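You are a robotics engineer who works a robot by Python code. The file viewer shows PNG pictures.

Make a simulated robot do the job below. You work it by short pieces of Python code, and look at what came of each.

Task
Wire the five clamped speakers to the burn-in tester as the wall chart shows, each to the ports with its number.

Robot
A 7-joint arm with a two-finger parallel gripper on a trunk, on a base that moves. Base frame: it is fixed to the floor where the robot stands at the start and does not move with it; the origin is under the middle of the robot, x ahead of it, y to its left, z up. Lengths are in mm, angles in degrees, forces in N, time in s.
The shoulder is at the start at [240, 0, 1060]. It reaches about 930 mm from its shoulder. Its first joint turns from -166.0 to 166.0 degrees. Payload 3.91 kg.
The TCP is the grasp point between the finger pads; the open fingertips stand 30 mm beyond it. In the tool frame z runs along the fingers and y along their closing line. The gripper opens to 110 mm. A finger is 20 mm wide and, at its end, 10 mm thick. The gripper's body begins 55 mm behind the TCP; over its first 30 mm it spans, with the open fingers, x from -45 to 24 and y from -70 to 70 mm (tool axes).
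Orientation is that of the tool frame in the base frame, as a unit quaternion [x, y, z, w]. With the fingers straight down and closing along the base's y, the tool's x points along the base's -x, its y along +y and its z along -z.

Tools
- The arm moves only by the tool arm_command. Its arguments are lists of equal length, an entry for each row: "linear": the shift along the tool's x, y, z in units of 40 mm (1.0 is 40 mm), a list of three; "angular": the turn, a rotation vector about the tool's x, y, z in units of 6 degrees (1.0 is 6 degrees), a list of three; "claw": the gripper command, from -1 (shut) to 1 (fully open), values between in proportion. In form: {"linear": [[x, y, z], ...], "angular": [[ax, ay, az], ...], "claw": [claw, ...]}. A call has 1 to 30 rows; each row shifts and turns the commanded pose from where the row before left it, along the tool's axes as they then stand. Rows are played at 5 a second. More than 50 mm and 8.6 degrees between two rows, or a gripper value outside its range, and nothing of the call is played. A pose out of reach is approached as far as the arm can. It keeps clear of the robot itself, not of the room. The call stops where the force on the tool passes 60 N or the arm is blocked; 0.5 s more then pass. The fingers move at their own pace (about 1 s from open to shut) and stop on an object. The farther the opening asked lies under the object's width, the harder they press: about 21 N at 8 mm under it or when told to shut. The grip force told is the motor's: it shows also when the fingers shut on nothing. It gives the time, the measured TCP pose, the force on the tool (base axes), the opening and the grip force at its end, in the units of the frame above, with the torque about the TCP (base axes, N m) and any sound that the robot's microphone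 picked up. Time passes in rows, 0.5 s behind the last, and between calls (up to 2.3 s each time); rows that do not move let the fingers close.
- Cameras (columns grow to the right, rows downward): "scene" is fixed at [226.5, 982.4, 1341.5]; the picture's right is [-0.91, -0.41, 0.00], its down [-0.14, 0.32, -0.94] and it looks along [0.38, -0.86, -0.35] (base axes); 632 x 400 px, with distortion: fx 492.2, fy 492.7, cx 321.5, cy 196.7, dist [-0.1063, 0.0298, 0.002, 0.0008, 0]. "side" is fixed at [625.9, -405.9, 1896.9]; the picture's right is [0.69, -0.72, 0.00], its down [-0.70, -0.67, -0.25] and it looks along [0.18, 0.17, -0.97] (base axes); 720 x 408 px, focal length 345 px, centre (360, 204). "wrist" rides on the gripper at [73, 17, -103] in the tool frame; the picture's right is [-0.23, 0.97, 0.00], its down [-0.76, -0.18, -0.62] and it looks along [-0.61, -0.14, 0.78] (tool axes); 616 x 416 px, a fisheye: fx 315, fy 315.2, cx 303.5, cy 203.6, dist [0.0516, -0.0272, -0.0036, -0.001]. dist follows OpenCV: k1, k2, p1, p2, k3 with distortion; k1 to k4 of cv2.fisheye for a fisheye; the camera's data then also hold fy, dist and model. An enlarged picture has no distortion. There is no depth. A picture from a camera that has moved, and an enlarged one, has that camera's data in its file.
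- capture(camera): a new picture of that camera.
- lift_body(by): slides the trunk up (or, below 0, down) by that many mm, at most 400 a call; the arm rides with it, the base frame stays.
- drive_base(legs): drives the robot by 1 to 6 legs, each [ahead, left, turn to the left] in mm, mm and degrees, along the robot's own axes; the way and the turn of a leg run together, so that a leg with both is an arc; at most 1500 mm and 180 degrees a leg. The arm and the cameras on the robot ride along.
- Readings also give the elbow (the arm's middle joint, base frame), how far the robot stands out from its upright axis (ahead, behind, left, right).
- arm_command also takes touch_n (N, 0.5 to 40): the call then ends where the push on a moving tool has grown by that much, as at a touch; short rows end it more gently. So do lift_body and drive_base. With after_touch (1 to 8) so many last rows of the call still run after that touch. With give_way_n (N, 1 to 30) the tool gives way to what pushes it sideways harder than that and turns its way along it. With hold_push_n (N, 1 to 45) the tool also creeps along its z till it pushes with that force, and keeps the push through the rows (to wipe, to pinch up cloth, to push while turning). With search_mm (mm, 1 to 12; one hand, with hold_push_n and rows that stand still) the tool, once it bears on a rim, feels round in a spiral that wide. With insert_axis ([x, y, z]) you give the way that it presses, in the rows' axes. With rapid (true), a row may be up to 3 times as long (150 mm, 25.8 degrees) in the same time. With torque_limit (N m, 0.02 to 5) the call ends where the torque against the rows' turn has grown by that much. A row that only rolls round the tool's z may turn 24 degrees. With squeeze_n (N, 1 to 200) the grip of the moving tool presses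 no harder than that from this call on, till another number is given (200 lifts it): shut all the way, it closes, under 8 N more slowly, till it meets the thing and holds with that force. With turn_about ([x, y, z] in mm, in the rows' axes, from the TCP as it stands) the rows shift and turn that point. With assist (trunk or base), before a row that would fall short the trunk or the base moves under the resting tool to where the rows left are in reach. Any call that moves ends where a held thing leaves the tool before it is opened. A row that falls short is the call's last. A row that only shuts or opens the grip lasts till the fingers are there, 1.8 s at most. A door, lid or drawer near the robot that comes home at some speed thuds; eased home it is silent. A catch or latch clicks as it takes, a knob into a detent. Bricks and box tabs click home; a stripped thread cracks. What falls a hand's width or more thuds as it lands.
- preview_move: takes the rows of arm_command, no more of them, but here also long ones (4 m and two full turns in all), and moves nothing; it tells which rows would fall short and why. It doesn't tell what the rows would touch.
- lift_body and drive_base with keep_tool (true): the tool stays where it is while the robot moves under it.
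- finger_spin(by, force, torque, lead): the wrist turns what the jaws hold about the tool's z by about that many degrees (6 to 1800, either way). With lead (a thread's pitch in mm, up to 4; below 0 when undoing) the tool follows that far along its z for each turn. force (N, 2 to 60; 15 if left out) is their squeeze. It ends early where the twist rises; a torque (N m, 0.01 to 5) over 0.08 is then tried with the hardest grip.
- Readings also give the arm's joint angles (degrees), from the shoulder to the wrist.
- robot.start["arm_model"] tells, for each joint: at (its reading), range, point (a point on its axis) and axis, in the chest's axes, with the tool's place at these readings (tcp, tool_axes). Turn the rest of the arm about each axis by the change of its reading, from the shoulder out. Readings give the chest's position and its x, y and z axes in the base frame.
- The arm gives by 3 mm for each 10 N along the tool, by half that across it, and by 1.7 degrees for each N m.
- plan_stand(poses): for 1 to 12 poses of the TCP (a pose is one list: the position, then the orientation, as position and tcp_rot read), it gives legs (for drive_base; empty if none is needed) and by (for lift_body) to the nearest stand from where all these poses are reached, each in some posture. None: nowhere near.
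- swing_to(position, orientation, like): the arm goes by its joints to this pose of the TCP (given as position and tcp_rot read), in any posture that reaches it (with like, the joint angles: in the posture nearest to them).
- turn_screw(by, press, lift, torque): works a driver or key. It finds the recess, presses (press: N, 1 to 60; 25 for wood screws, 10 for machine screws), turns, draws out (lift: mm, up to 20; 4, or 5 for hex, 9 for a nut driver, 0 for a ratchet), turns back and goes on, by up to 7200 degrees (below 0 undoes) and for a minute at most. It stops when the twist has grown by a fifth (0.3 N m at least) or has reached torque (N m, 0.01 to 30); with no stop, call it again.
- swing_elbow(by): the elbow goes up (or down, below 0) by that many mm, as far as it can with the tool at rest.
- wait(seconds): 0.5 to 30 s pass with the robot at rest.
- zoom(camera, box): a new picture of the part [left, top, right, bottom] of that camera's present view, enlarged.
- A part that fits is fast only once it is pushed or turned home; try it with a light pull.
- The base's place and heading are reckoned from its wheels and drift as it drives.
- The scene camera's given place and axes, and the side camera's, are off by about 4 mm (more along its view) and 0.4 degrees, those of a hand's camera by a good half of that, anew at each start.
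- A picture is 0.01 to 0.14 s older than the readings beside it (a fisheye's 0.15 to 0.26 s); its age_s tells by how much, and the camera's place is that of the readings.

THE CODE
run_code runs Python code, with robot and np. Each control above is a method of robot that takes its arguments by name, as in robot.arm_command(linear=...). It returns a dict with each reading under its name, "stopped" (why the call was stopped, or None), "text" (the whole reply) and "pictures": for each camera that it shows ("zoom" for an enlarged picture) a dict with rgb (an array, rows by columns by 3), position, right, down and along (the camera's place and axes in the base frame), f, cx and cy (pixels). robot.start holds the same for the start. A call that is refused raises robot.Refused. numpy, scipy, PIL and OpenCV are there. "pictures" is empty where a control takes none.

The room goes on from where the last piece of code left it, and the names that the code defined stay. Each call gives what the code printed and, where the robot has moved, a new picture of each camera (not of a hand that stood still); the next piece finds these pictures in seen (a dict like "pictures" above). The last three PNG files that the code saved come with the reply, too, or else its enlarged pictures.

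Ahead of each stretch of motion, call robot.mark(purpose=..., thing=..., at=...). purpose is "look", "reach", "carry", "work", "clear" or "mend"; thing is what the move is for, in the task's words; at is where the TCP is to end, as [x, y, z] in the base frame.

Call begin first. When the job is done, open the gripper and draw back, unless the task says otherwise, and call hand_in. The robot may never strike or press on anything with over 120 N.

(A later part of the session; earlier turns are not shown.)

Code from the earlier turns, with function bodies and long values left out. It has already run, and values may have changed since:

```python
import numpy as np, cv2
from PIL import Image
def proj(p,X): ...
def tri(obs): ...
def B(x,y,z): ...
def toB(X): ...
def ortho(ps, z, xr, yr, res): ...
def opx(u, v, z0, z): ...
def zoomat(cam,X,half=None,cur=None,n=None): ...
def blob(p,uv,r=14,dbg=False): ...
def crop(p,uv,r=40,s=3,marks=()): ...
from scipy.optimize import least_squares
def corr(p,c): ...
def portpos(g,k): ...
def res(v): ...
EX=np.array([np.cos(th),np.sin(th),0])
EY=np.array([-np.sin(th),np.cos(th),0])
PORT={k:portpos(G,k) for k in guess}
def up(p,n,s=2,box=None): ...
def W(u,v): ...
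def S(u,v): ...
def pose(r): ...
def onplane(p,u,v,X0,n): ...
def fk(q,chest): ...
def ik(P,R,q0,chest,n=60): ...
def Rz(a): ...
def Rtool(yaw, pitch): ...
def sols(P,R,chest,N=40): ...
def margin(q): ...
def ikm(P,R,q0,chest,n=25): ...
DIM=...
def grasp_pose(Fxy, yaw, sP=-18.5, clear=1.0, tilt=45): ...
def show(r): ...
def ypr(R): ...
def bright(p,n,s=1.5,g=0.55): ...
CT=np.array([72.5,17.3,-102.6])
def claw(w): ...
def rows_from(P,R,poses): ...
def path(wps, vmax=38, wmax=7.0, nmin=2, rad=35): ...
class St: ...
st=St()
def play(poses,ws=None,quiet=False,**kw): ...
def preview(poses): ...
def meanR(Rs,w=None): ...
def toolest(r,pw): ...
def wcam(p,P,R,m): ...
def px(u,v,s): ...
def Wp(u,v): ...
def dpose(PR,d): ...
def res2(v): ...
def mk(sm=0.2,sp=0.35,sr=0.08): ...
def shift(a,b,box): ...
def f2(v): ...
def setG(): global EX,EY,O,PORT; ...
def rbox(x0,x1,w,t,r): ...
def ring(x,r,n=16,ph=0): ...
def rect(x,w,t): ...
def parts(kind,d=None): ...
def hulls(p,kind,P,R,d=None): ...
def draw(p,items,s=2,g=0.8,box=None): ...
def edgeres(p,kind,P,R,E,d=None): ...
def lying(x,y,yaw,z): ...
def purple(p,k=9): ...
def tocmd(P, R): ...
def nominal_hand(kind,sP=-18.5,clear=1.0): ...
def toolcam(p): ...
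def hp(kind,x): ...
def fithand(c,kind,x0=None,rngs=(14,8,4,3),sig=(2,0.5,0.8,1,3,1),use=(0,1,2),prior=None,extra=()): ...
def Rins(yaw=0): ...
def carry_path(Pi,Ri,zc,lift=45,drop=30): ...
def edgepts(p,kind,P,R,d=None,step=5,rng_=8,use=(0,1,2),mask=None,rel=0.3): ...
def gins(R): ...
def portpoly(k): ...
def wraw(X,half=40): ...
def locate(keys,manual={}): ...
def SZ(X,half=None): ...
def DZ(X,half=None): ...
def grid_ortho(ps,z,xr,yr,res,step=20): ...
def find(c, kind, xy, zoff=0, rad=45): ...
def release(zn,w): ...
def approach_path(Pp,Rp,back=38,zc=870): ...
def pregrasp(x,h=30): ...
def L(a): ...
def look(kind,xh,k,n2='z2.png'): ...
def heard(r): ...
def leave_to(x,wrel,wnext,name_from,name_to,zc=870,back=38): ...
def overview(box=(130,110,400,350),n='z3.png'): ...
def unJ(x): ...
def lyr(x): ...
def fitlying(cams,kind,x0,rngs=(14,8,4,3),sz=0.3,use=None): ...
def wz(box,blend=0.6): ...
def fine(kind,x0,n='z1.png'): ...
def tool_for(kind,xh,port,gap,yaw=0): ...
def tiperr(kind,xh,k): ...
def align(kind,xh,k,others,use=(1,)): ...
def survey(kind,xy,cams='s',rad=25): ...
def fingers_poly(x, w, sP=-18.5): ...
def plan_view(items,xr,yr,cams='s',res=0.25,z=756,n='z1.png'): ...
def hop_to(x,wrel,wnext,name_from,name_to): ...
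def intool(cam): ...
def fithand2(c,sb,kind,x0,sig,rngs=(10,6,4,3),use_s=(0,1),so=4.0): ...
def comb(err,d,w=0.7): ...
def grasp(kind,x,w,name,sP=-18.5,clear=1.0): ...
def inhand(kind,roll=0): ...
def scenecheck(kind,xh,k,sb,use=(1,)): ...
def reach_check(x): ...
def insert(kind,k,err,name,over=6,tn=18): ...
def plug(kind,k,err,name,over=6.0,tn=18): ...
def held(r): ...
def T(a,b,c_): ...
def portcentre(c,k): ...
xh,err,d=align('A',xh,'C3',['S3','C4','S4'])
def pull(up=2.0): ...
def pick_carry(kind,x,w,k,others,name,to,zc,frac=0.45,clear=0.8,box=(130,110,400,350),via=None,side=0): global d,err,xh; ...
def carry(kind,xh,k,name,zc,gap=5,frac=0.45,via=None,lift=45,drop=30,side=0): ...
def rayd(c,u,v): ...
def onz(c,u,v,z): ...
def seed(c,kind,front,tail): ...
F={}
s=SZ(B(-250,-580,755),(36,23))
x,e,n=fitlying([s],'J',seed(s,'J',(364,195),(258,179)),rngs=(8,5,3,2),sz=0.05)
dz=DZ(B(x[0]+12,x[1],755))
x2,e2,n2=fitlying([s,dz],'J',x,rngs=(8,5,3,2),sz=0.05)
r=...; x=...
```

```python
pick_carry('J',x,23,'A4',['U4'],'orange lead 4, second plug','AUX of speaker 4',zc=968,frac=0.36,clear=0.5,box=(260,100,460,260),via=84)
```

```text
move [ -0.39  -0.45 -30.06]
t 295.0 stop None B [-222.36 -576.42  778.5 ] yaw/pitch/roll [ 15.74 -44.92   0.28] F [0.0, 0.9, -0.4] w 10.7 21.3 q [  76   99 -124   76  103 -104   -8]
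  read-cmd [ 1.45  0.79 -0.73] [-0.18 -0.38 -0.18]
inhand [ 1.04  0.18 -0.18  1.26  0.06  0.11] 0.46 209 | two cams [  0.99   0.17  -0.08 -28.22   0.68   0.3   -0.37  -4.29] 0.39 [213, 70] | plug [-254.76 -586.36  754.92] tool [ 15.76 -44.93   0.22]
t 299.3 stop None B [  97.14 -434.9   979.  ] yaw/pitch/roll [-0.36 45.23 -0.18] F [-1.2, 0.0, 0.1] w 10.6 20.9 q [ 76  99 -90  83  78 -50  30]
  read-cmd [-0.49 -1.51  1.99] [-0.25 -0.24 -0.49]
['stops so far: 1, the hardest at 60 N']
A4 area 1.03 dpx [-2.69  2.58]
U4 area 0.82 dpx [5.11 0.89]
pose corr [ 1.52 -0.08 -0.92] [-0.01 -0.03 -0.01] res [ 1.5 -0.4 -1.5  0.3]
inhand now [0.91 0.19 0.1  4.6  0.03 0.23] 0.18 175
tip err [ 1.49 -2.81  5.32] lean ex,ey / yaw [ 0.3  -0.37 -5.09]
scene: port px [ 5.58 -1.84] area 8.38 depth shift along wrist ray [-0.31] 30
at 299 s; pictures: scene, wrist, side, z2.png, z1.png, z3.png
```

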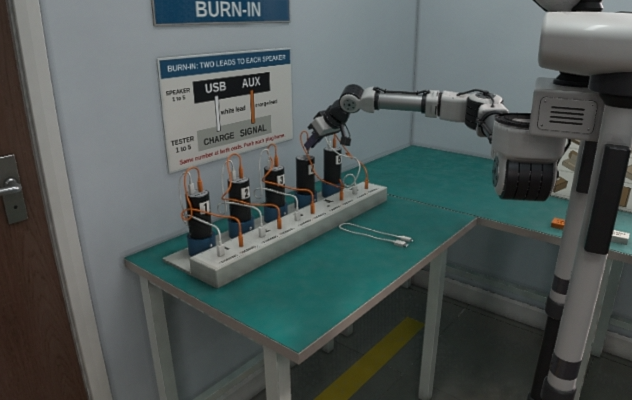

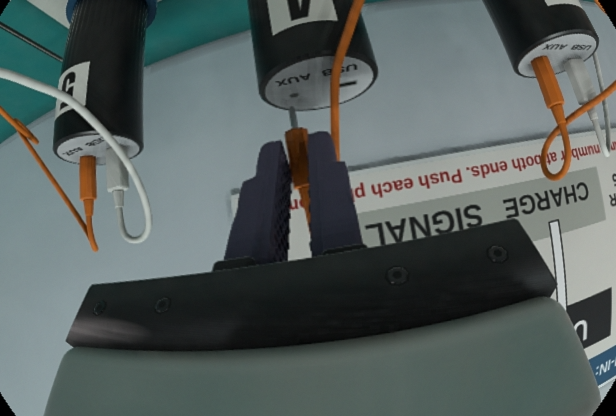

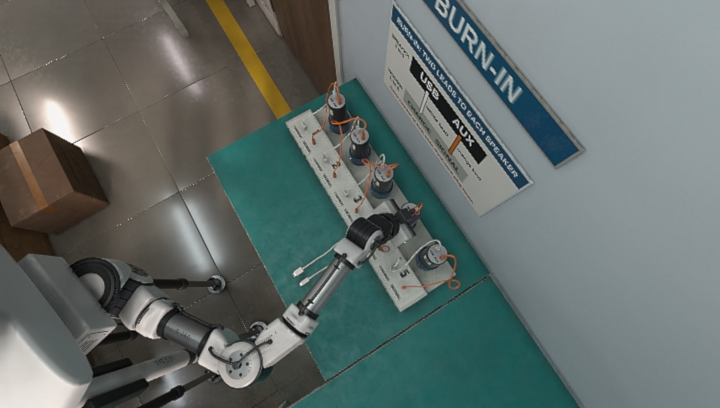

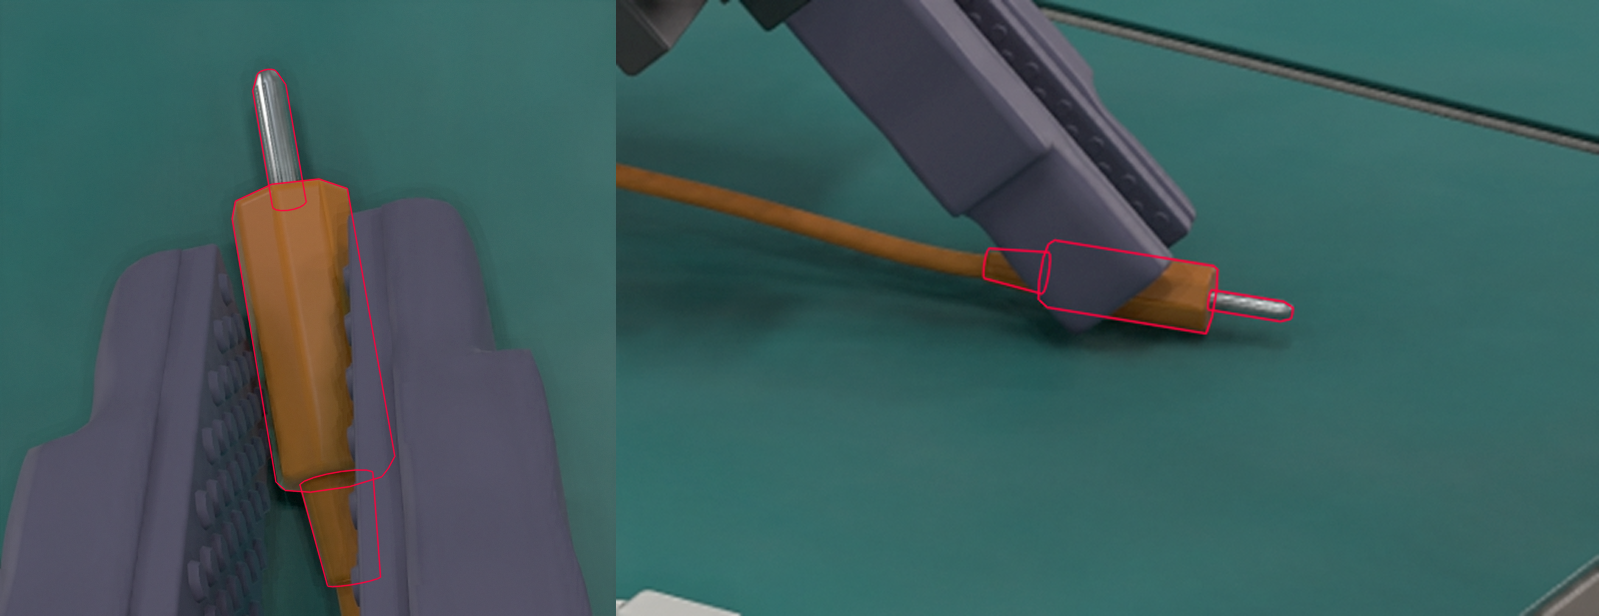

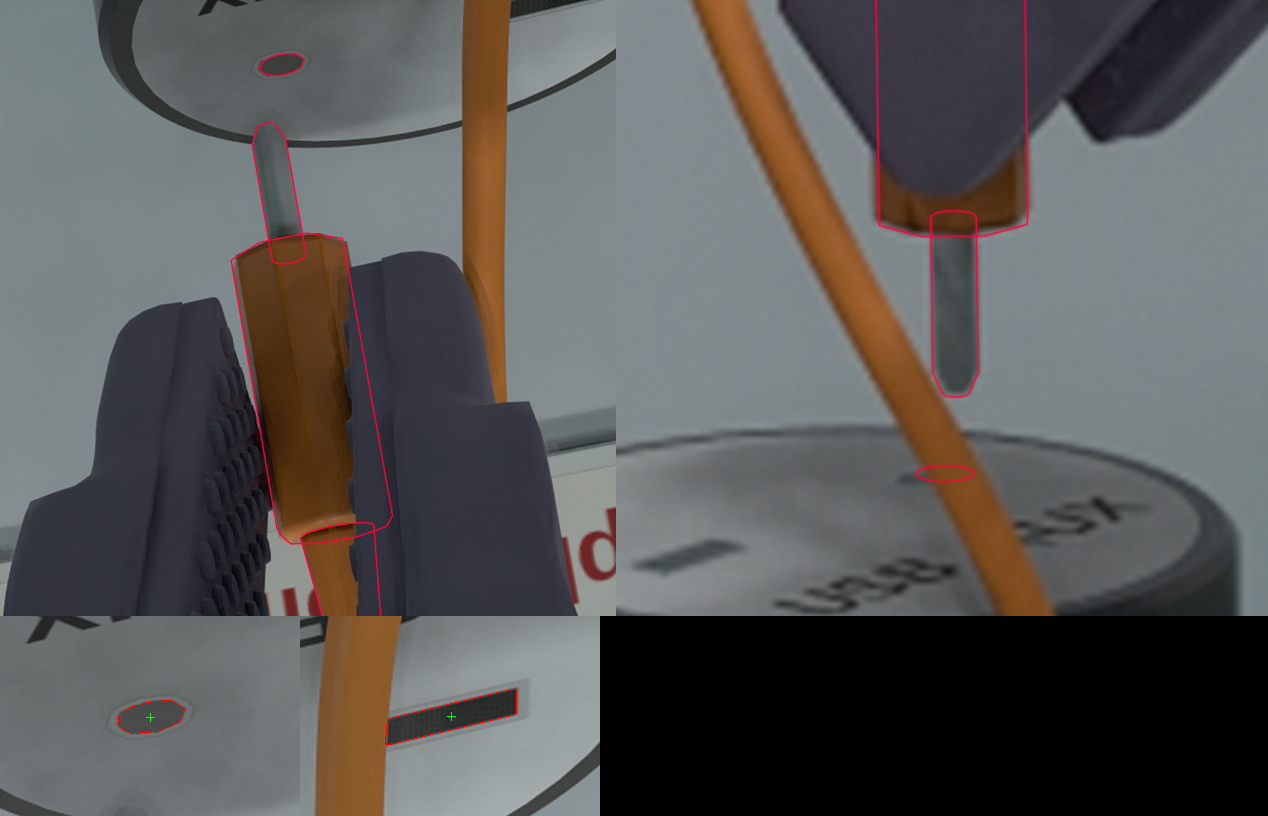

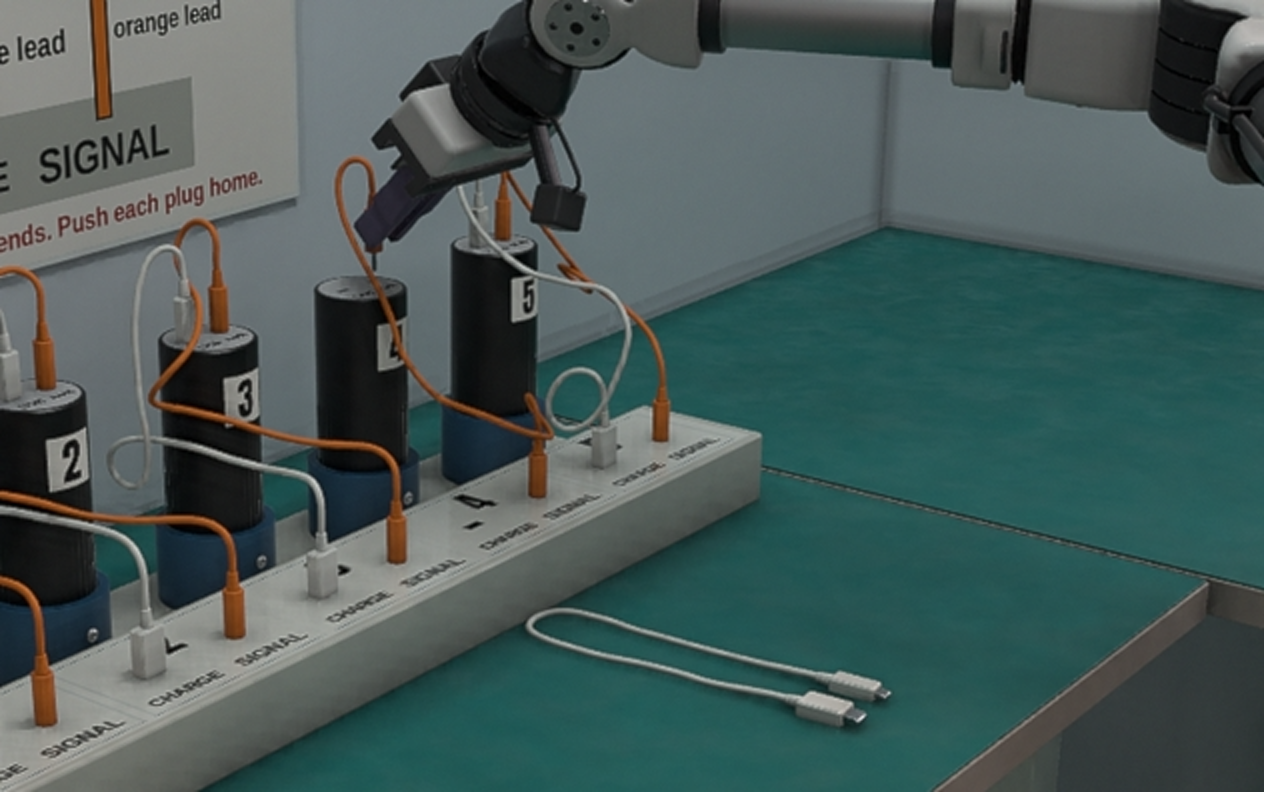

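```python
c=wz([240,85,360,205]);print('Pa0',toB(st.Pa));t=locate(['A4']);print('Pa',toB(st.Pa))
x2,e,n=fithand(c,'J',x0=xh,prior=xh,rngs=(7,4,3),sig=(1,0.5,0.1,10,0.3,0.5));print(x2,e,n)
err,rot=tiperr('J',x2,'A4');print('err',err,rot)
sb=SZ(PORT['A4']+[0,0,12],(26,17));uv,ar,h=portcentre(sb,'U4');o=uv-proj(sb,PORT['U4'])[0];print('scene offset by U4',o,ar)
q=dict(sb);q['cx']+=o[0];q['cy']+=o[1]
Ph,Rh=hp('J',x2);Pw,Rw=st.Pa+st.Ra@Ph,st.Ra@Rh
rd=Pw-(st.Pa+st.Ra@CT);rd/=np.linalg.norm(rd);d=np.zeros(1);m=purple(q,7)
m|=np.arange(m.shape[0])[:,None]>proj(q,Pw+Rw[:,0]*(DIM['J']['m']-6))[0][1]
for rg in(6,4,3):
    E=edgepts(q,'J',Pw+d[0]*rd,Rw,step=2,rng_=rg,use=(1,),mask=m,rel=0.6)
    d=least_squares(lambda d:edgeres(q,'J',Pw+d[0]*rd,Rw,E),d,loss='soft_l1').x
print('depth shift',d,len(E))
u,v=proj(q,PORT['A4'])[0]
Image.fromarray(draw(q,[('J',Pw+d[0]*rd,Rw),portpoly('A4'),portpoly('U4')],5,box=(u-100,v-100,u+80,v+40))).save('z1.png')
```

```text
Pa0 [  97.45 -434.72  977.64]
A4 area 1.03 dpx [-2.69  2.56]
pose corr [-0.03  0.2  -0.11] [0.01 0.   0.  ] res [ 0. -0.]
Pa [  97.29 -435.41  977.94]
[0.91 0.2  0.1  5.12 0.01 0.22] 0.23019833689623684 177
err [-0.09 -2.51  6.11] [ 0.25 -0.35 -5.59]
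scene offset by U4 [ 0.27 -0.23] 0.8828008378508767
depth shift [-0.96] 20
at 299 s; pictures: z1.png
```

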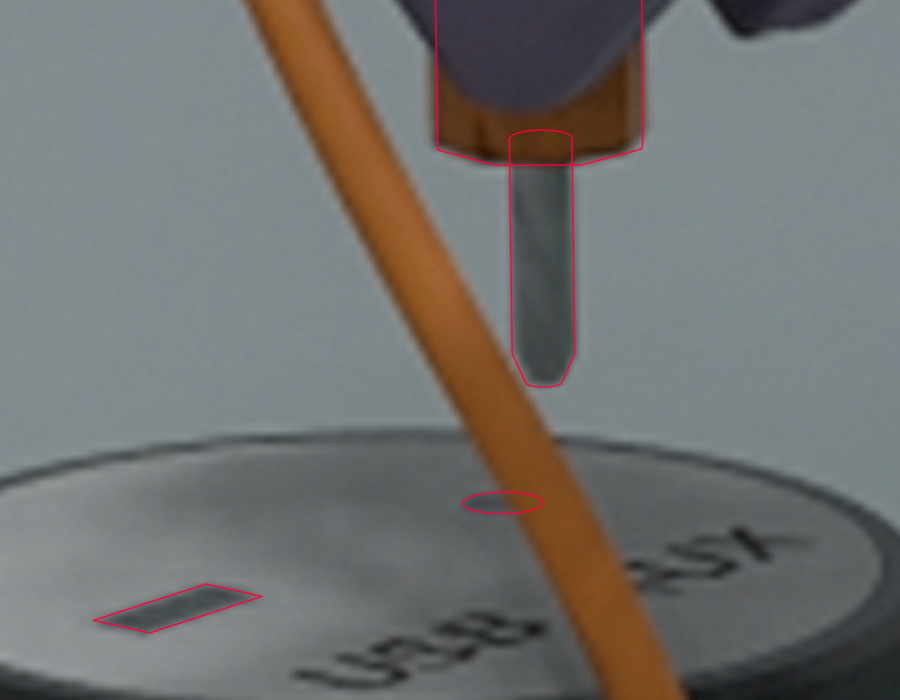

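```python
xh=x2
r=plug('J','A4',comb(err,d,0.8),'orange lead 4, second plug into AUX of speaker 4')
print(held(r));overview((275,120,375,220))
```

```text
t 301.8 stop None B [  97.32 -432.47  958.9 ] yaw/pitch/roll [-0.32 45.87 -0.36] F [-0.8, -1.4, 8.8] w 10.7 21.1 q [ 76  97 -92  84  75 -48  32]
  read-cmd [-1.1  -1.51  7.98] [-0.54 -0.82 -0.57]
['heard: snap', 'stops so far: 1, the hardest at 60 N']
t 302.7 stop None B [  99.85 -434.6   958.  ] yaw/pitch/roll [-0.55 44.77 -0.29] F [-2.3, -0.7, -4.0] w 10.7 20.9 q [ 75  98 -92  83  76 -49  31]
  read-cmd [ 1.42 -3.64 -1.12] [-0.2   0.23 -0.75]
['stops so far: 1, the hardest at 60 N'] mean [-1.61, -0.85, -2.85]
True
at 303 s; pictures: scene, wrist, side, z2.png, z3.png
```

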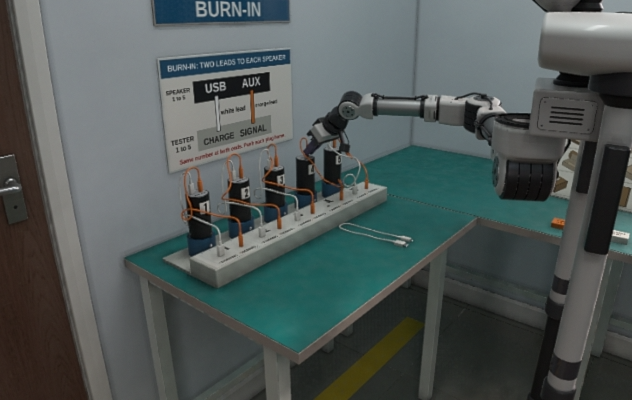

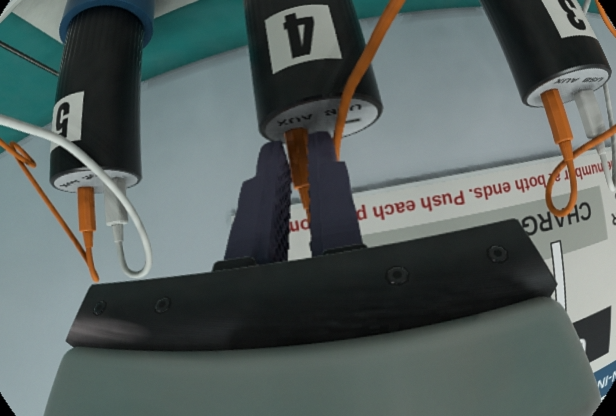

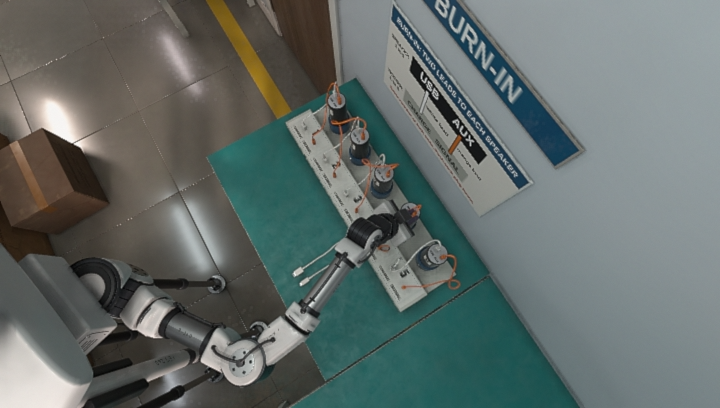

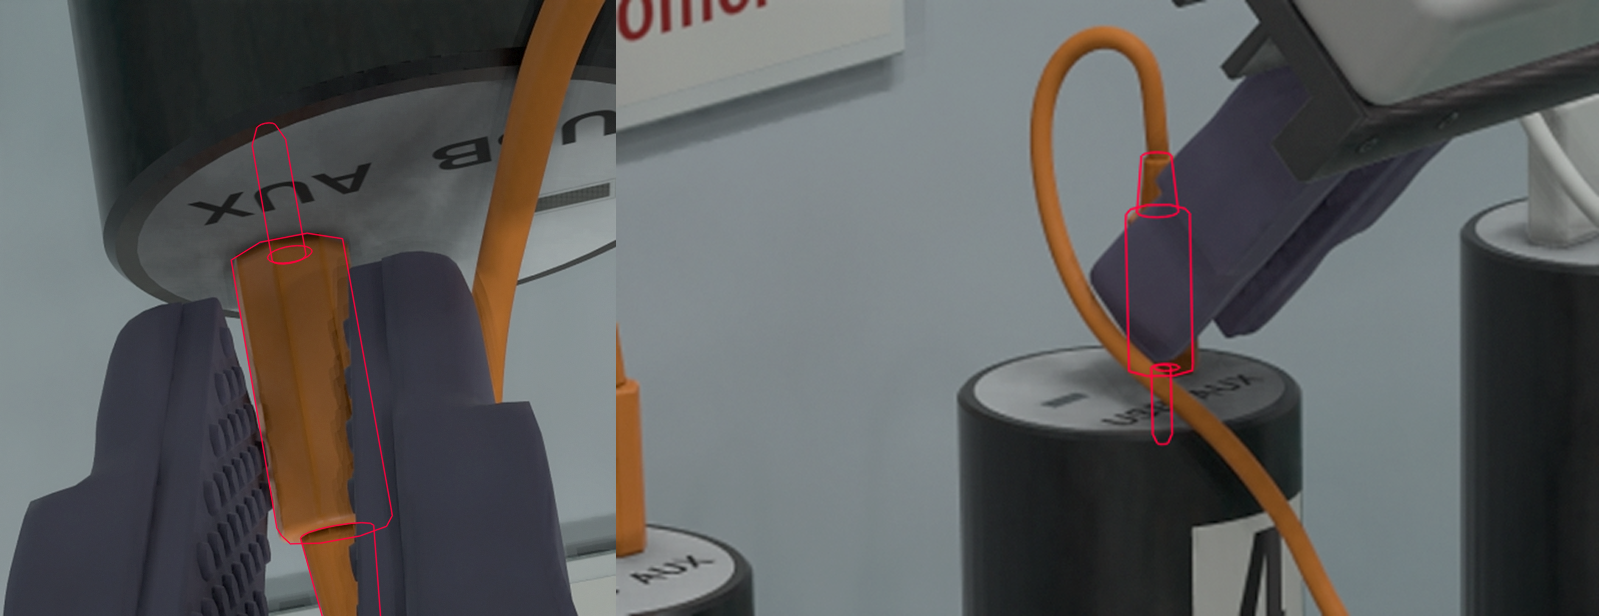

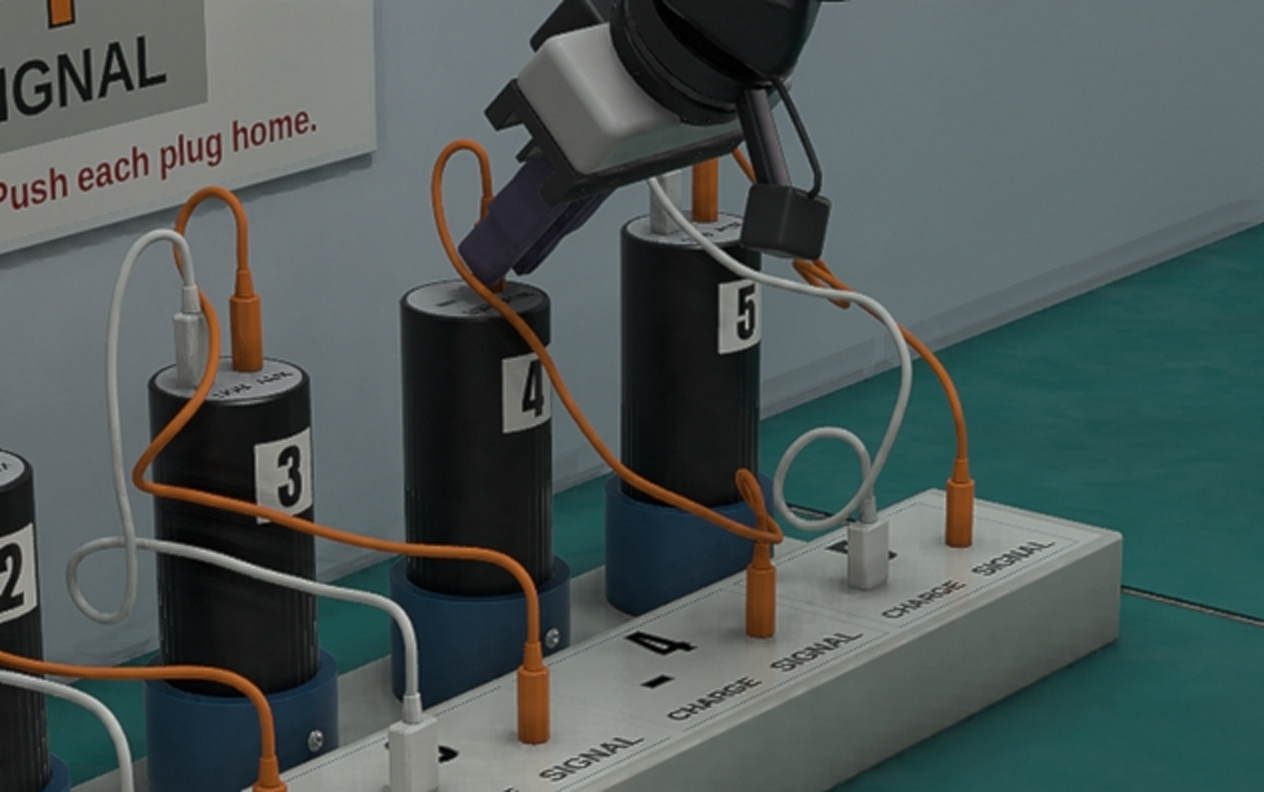

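```python
s=SZ(B(-258,-385,755),(36,23));dz=DZ(B(-258,-385,755))
x,e,n=fitlying([s],'A',np.r_[F['w4A'][:4],0.],rngs=(8,5,3,2),sz=0.05);print(x,e,n)
Image.fromarray(draw(s,[('A',*lyr(x))],2)).save('z2.png')
if e<0.7 and abs(x[1]+375)<6:
    r=leave_to(x,16,27,'orange lead 4, second plug','white lead 4, USB-A plug',zc=955)
    if r is not None:
        x=fine('A',x);overview((275,120,375,220))
```

```text
[-271.3  -376.56    1.61  755.      8.34] 0.441412474808534 82
released 16.0 [0.1, 0.1, -0.4] ['stops so far: 1, the hardest at 60 N']
t 307.7 stop None B [-234.86 -374.24  807.3 ] yaw/pitch/roll [  0.98 -44.48  -0.3 ] F [0.1, 0.1, 0.1] w 26.9 0.2 q [  73   99 -114   96  120 -104   31]
  read-cmd [ 3.82  1.4  -1.98] [-0.33 -0.46 -0.42]
['stops so far: 1, the hardest at 60 N']
fine [-270.79 -377.81    3.46  755.19    0.2 ] 0.19 326 moved [ 0.51 -1.25  1.85]
at 308 s; pictures: scene, wrist, side, z2.png, z1.png, z3.png
```

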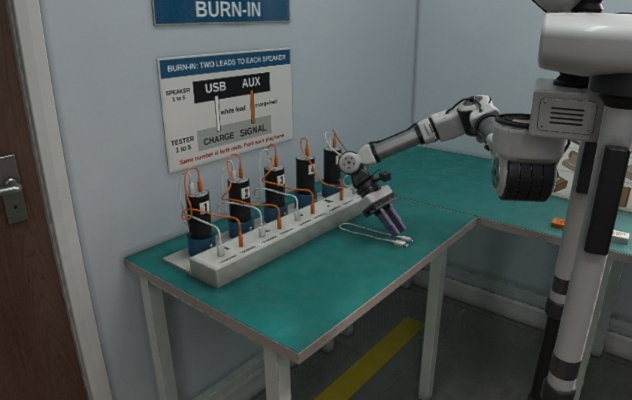

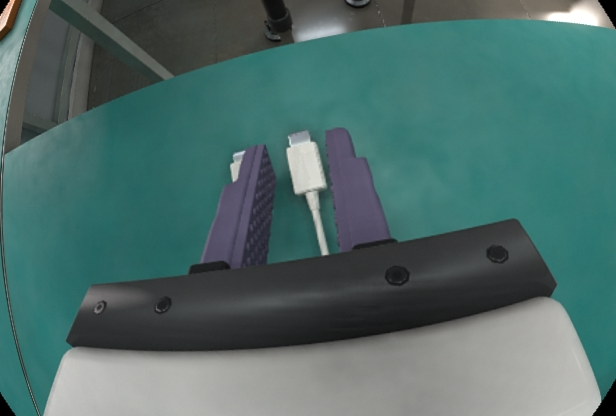

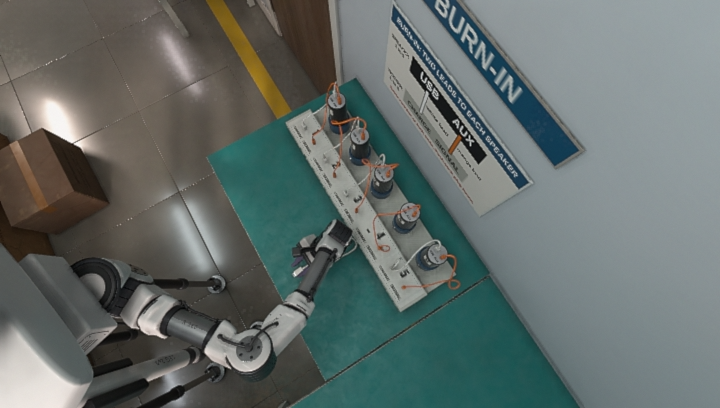

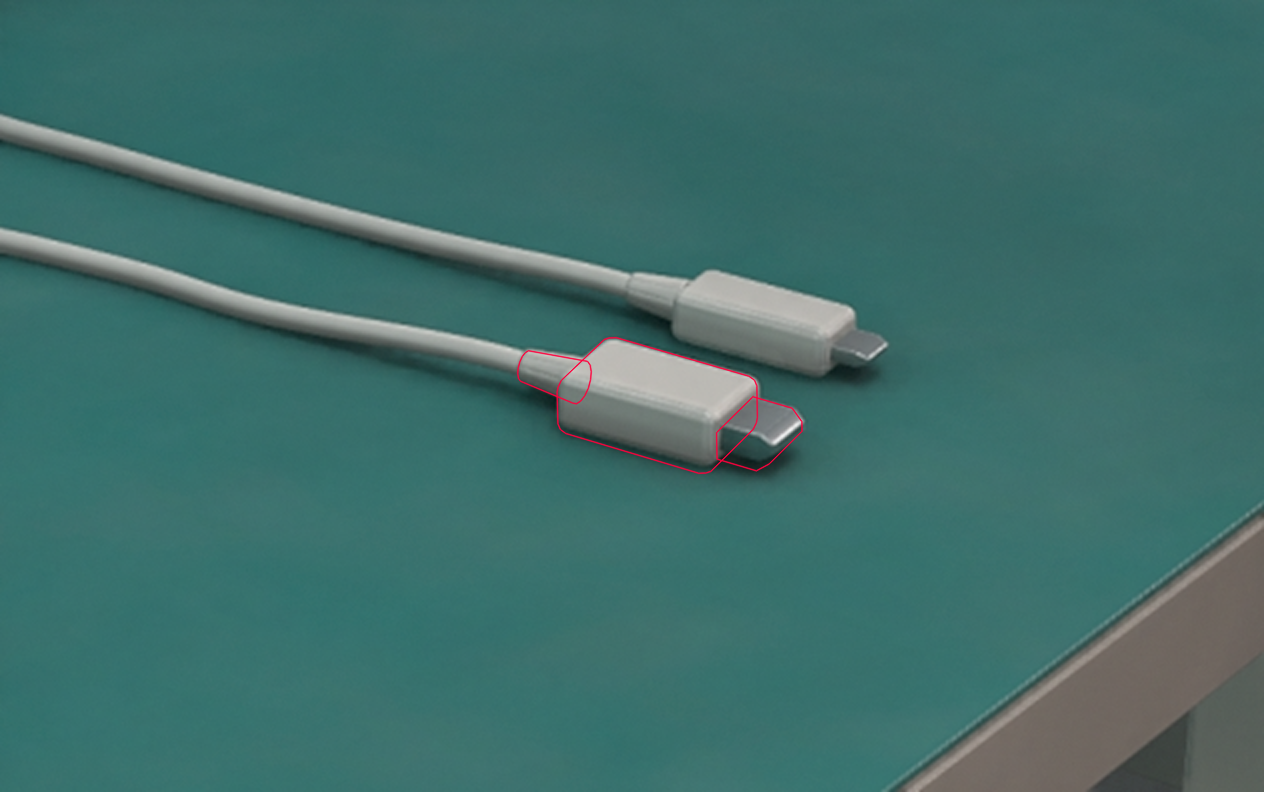

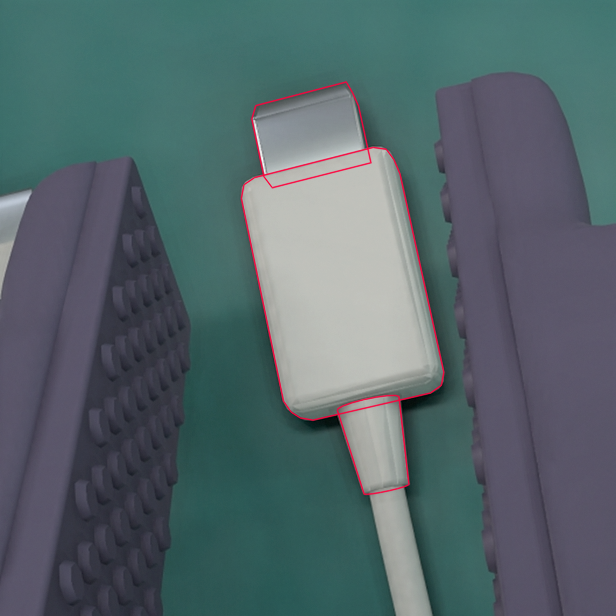

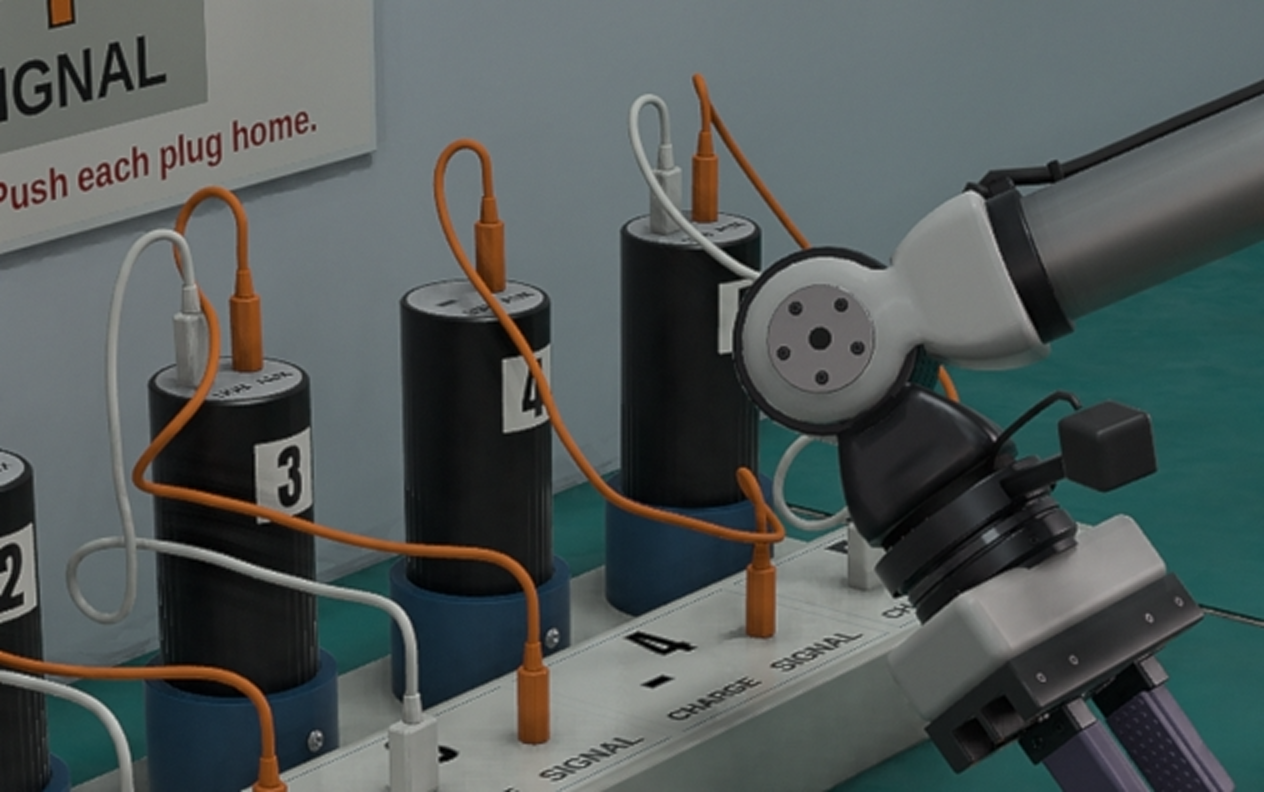

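```python
c=wz([240,115,360,235],blend=1.0);print('raw Pa',toB(st.Pa),'cmd',toB(st.P))
xr,e,n=fitlying([c],'A',x);print('raw',xr,e,n)
s1=SZ(PORT['U4']+[0,0,15],(36,23));d1=DZ(PORT['U4']+[0,0,15])
def centreline(c):
    rgb=c['rgb'].astype(float);return (rgb[...,0]>1.45*rgb[...,1])&(rgb[...,0]>60)&(rgb[...,1]>1.3*rgb[...,2])
ms,md=centreline(s1),centreline(d1)
ds,dd_=[cv2.distanceTransform(m.astype(np.uint8),cv2.DIST_L2,5) for m in (ms,md)]
from scipy.ndimage import map_coordinates
U=toB(PORT['U4'])
for z in (-20,-10,0,4,8,12,16,20,25,30,40,50,60):
    g=np.array([(a,b) for a in np.arange(-60,45,0.5) for b in np.arange(-20,30,0.5)])
    X=np.array([PORT['U4']+a*EX+b*EY+[0,0,z] for a,b in g])
    p,q=proj(s1,X),proj(d1,X)
    sc=np.minimum(map_coordinates(ds,[p[:,1],p[:,0]],order=1)/5,1.2)*np.minimum(map_coordinates(dd_,[q[:,1],q[:,0]],order=1)/4,1.2)
    i=sc.argmax();print(z,g[i],round(sc[i],2))
Image.fromarray(np.hstack([cv2.resize(draw(k,[portpoly('U4'),portpoly('A4')],2),(790,495)) for k in (s1,d1)])).save('z1.png')
```

```text
raw Pa [-234.74 -374.46  807.59] cmd [-238.67 -375.64  809.28]
raw [-269.12 -377.29    3.47  754.9     0.62] 0.2302211018726936 325
-20 [-60. -20.] 0.0
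-10 [-53.  13.] 0.95
0 [-31.5   2.5] 1.06
4 [-24.    0.5] 0.94
8 [-19.5  -1. ] 1.22
12 [-17.  -2.] 1.27
16 [-18.   -2.5] 1.27
20 [-19.  -3.] 1.27
25 [-20.5  -3.5] 1.23
30 [-21.   -4.5] 1.25
40 [-15.5  -7.5] 1.19
50 [-13.5  -9.5] 1.04
60 [ -9. -12.] 0.89
at 308 s; pictures: z1.png
```

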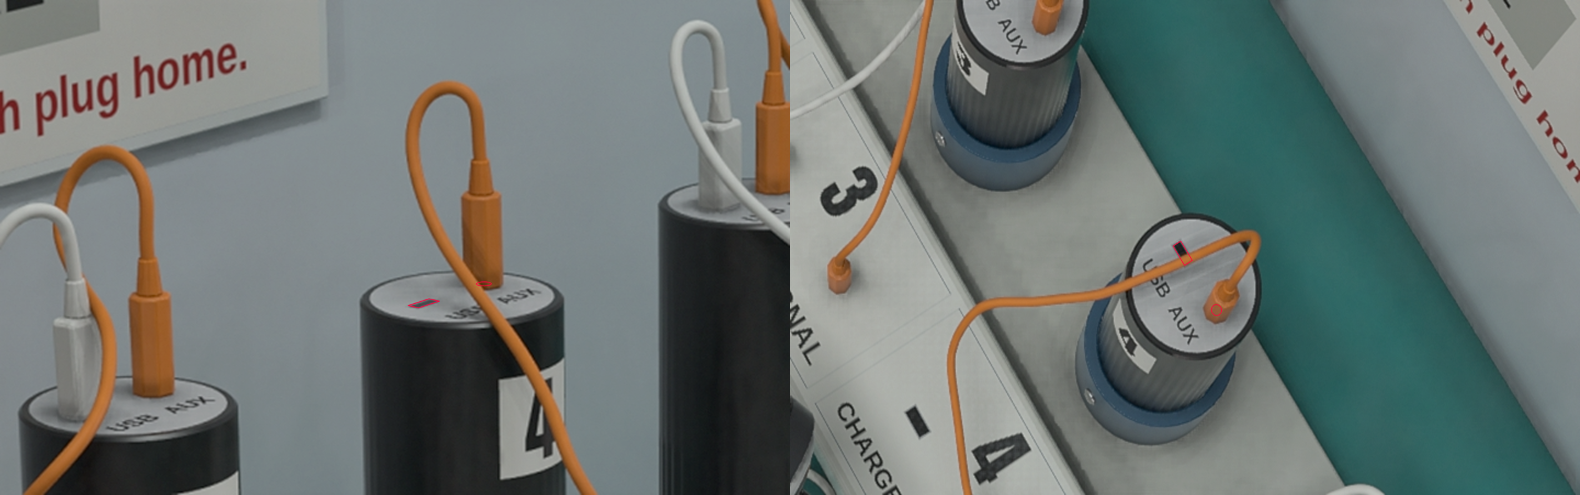

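```python
x=fine('A',x)
pick_carry('A',x,27,'C4',[],'white lead 4, USB-A plug','CHARGE 4',zc=892,clear=1.0,box=(260,110,460,270),via=-18,side=-22)
```

```text
fine [-270.79 -377.81    3.46  755.2     0.21] 0.19 326 moved [0. 0. 0.]
move [ -1.9   -0.91 -28.98]
t 310.7 stop None B [-239.64 -375.71  779.4 ] yaw/pitch/roll [  3.61 -45.04   0.1 ] F [-0.1, -0.2, 0.1] w 16.9 20.9 q [  72   96 -116   96  117 -103   29]
  read-cmd [ 0.93  0.85 -0.9 ] [-0.3  -0.42 -0.29]
inhand [-0.83  0.11 -0.72  3.63  0.37  0.05] 0.79 239 | two cams [-0.83  0.09 -0.7   2.81  0.78  0.07 -4.32 -0.78] 0.74 [231, 68] | plug [-271.17 -378.79  754.97] tool [  3.59 -45.06  -0.04]
t 315.6 stop None B [ -22.42 -388.1   846.  ] yaw/pitch/roll [ 1.95 44.89 -0.31] F [0.4, -0.7, -0.6] w 16.9 20.8 q [  89   92 -101  112   53  -46   53]
  read-cmd [ 2.35 -0.38  0.08] [-0.3  -0.2  -0.08]
['stops so far: 1, the hardest at 60 N']
C4 area 0.96 dpx [ 6.62 -3.68]
pose corr [ 0.02 -0.46  0.14] [-0.01  0.   -0.01] res [-0.1  0. ]
inhand now [-0.91 -0.03 -0.48  1.57  0.37 -0.04] 0.53 214
tip err [ 2.86 -1.57  5.81] lean ex,ey / yaw [ 0.24 -0.26  0.15]
scene: port px [ 1.01 -0.08] area 0.96 depth shift along wrist ray [-0.1] 16
at 316 s; pictures: scene, wrist, side, z2.png, z1.png, z3.png
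```

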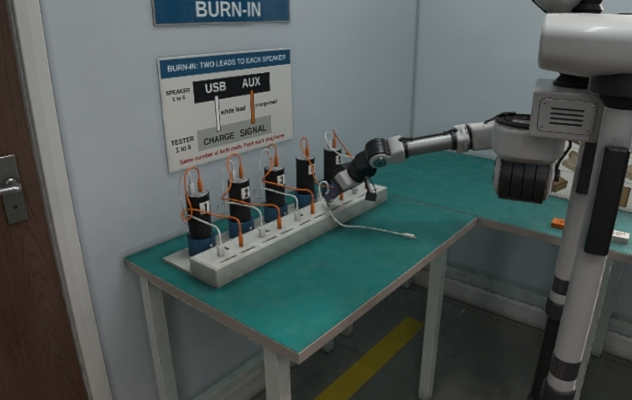

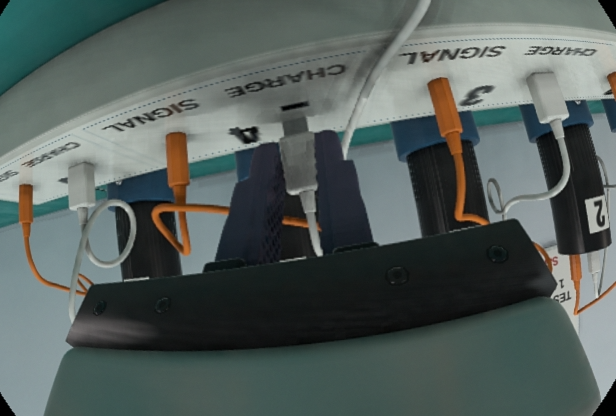

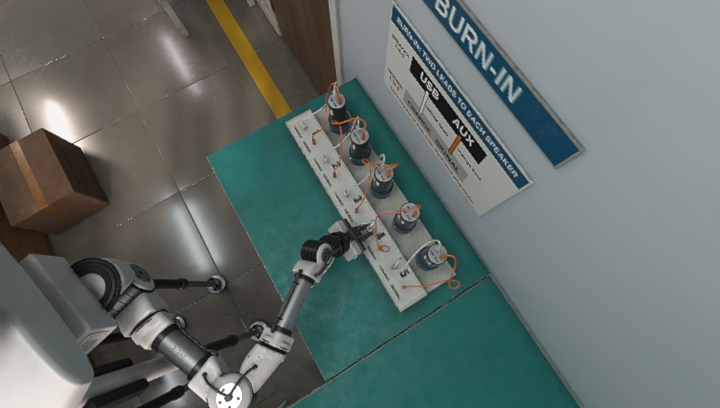

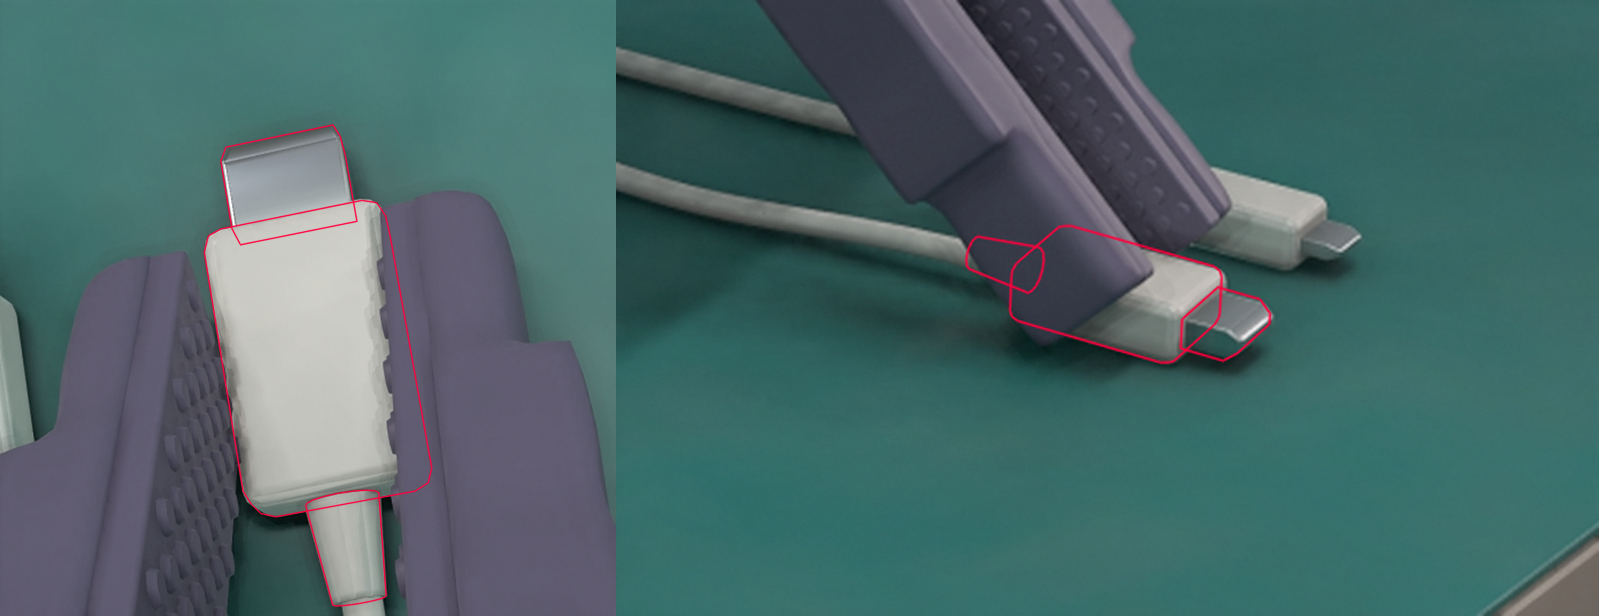

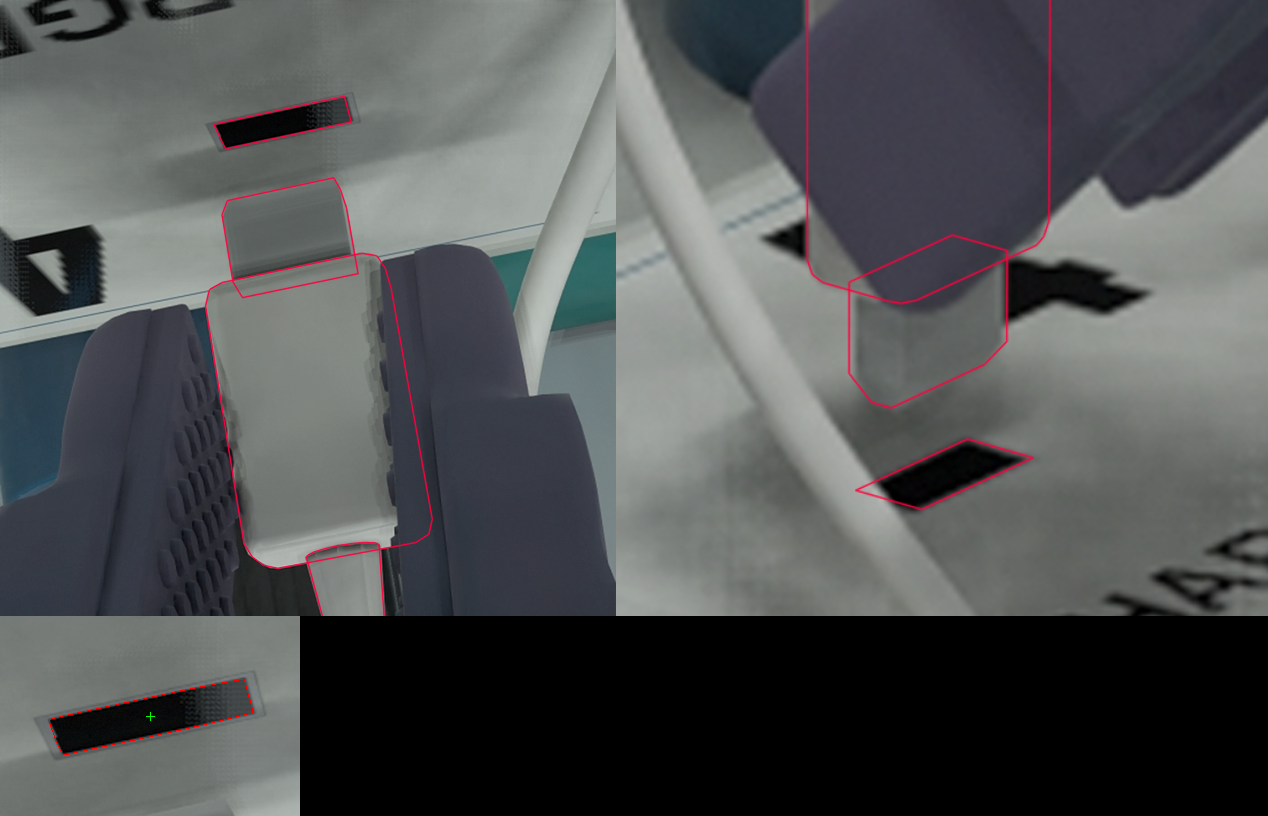

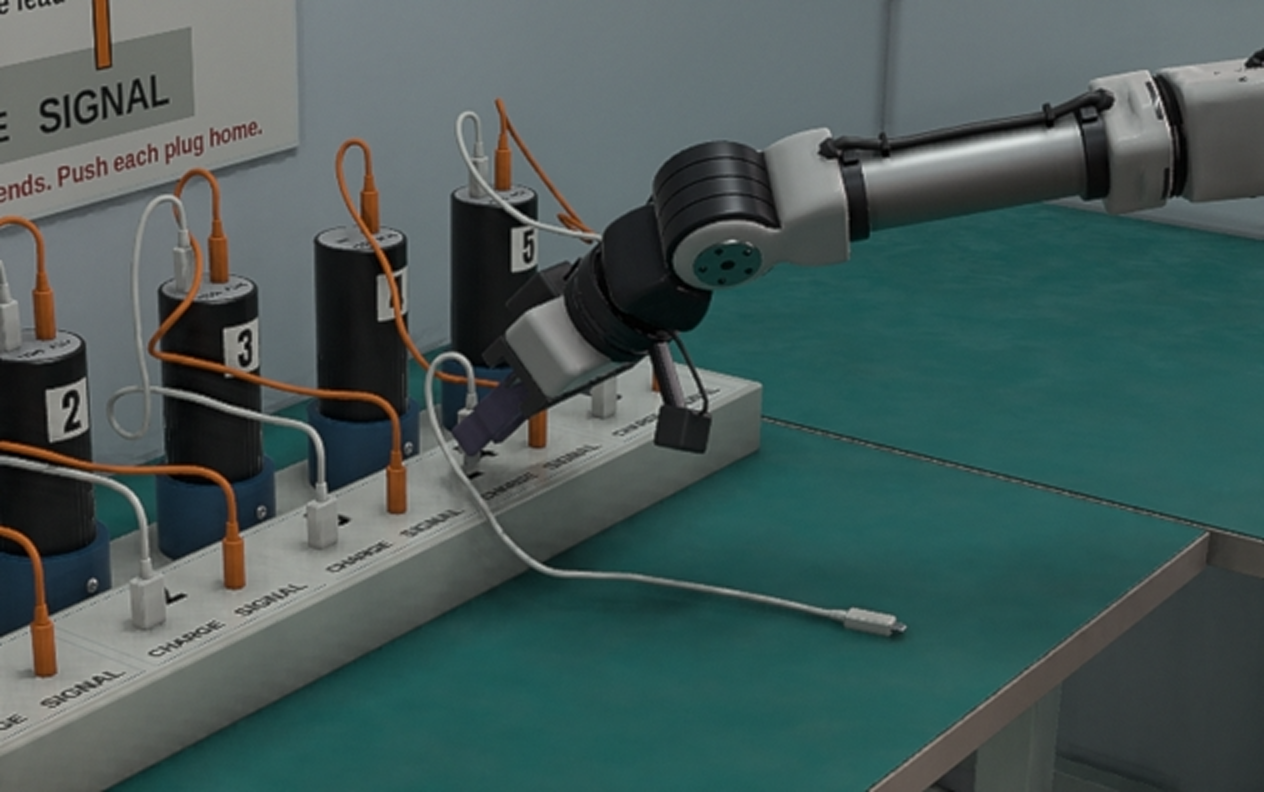

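```python
r=plug('A','C4',comb(err,d,0.6),'white lead 4, USB-A plug into CHARGE 4',over=5.5)
print(held(r))
s=SZ(B(-260,-430,755),(36,23));Image.fromarray(s['rgb']).save('z1.png')
```

```text
t 317.8 stop None B [ -25.28 -388.23  830.7 ] yaw/pitch/roll [ 2.09 45.63 -0.41] F [1.2, -1.0, 9.8] w 16.9 20.7 q [  90   89 -102  112   48  -46   54]
  read-cmd [ 2.29 -2.08  5.11] [-0.53 -0.9  -0.01]
['heard: snap', 'stops so far: 1, the hardest at 60 N']
t 318.6 stop None B [ -24.97 -388.25  830.9 ] yaw/pitch/roll [ 1.94 45.1  -0.27] F [5.0, -1.8, -1.7] w 16.9 21.6 q [  90   90 -102  112   49  -46   54]
  read-cmd [ 2.61 -2.1  -1.39] [-0.32 -0.41 -0.07]
['stops so far: 1, the hardest at 60 N'] mean [4.48, -0.74, -0.87]
t 319.3 stop None B [ -24.94 -388.35  830.9 ] yaw/pitch/roll [ 1.95 45.   -0.29] F [4.2, -1.0, -2.1] w 16.9 20.5 q [  90   90 -102  112   50  -46   54]
  read-cmd [ 2.63 -2.19 -2.69] [-0.31 -0.31 -0.07]
['stops so far: 1, the hardest at 60 N'] mean [4.81, -0.62, -2.99]
True
at 319 s; pictures: scene, wrist, side, z2.png, z1.png
```

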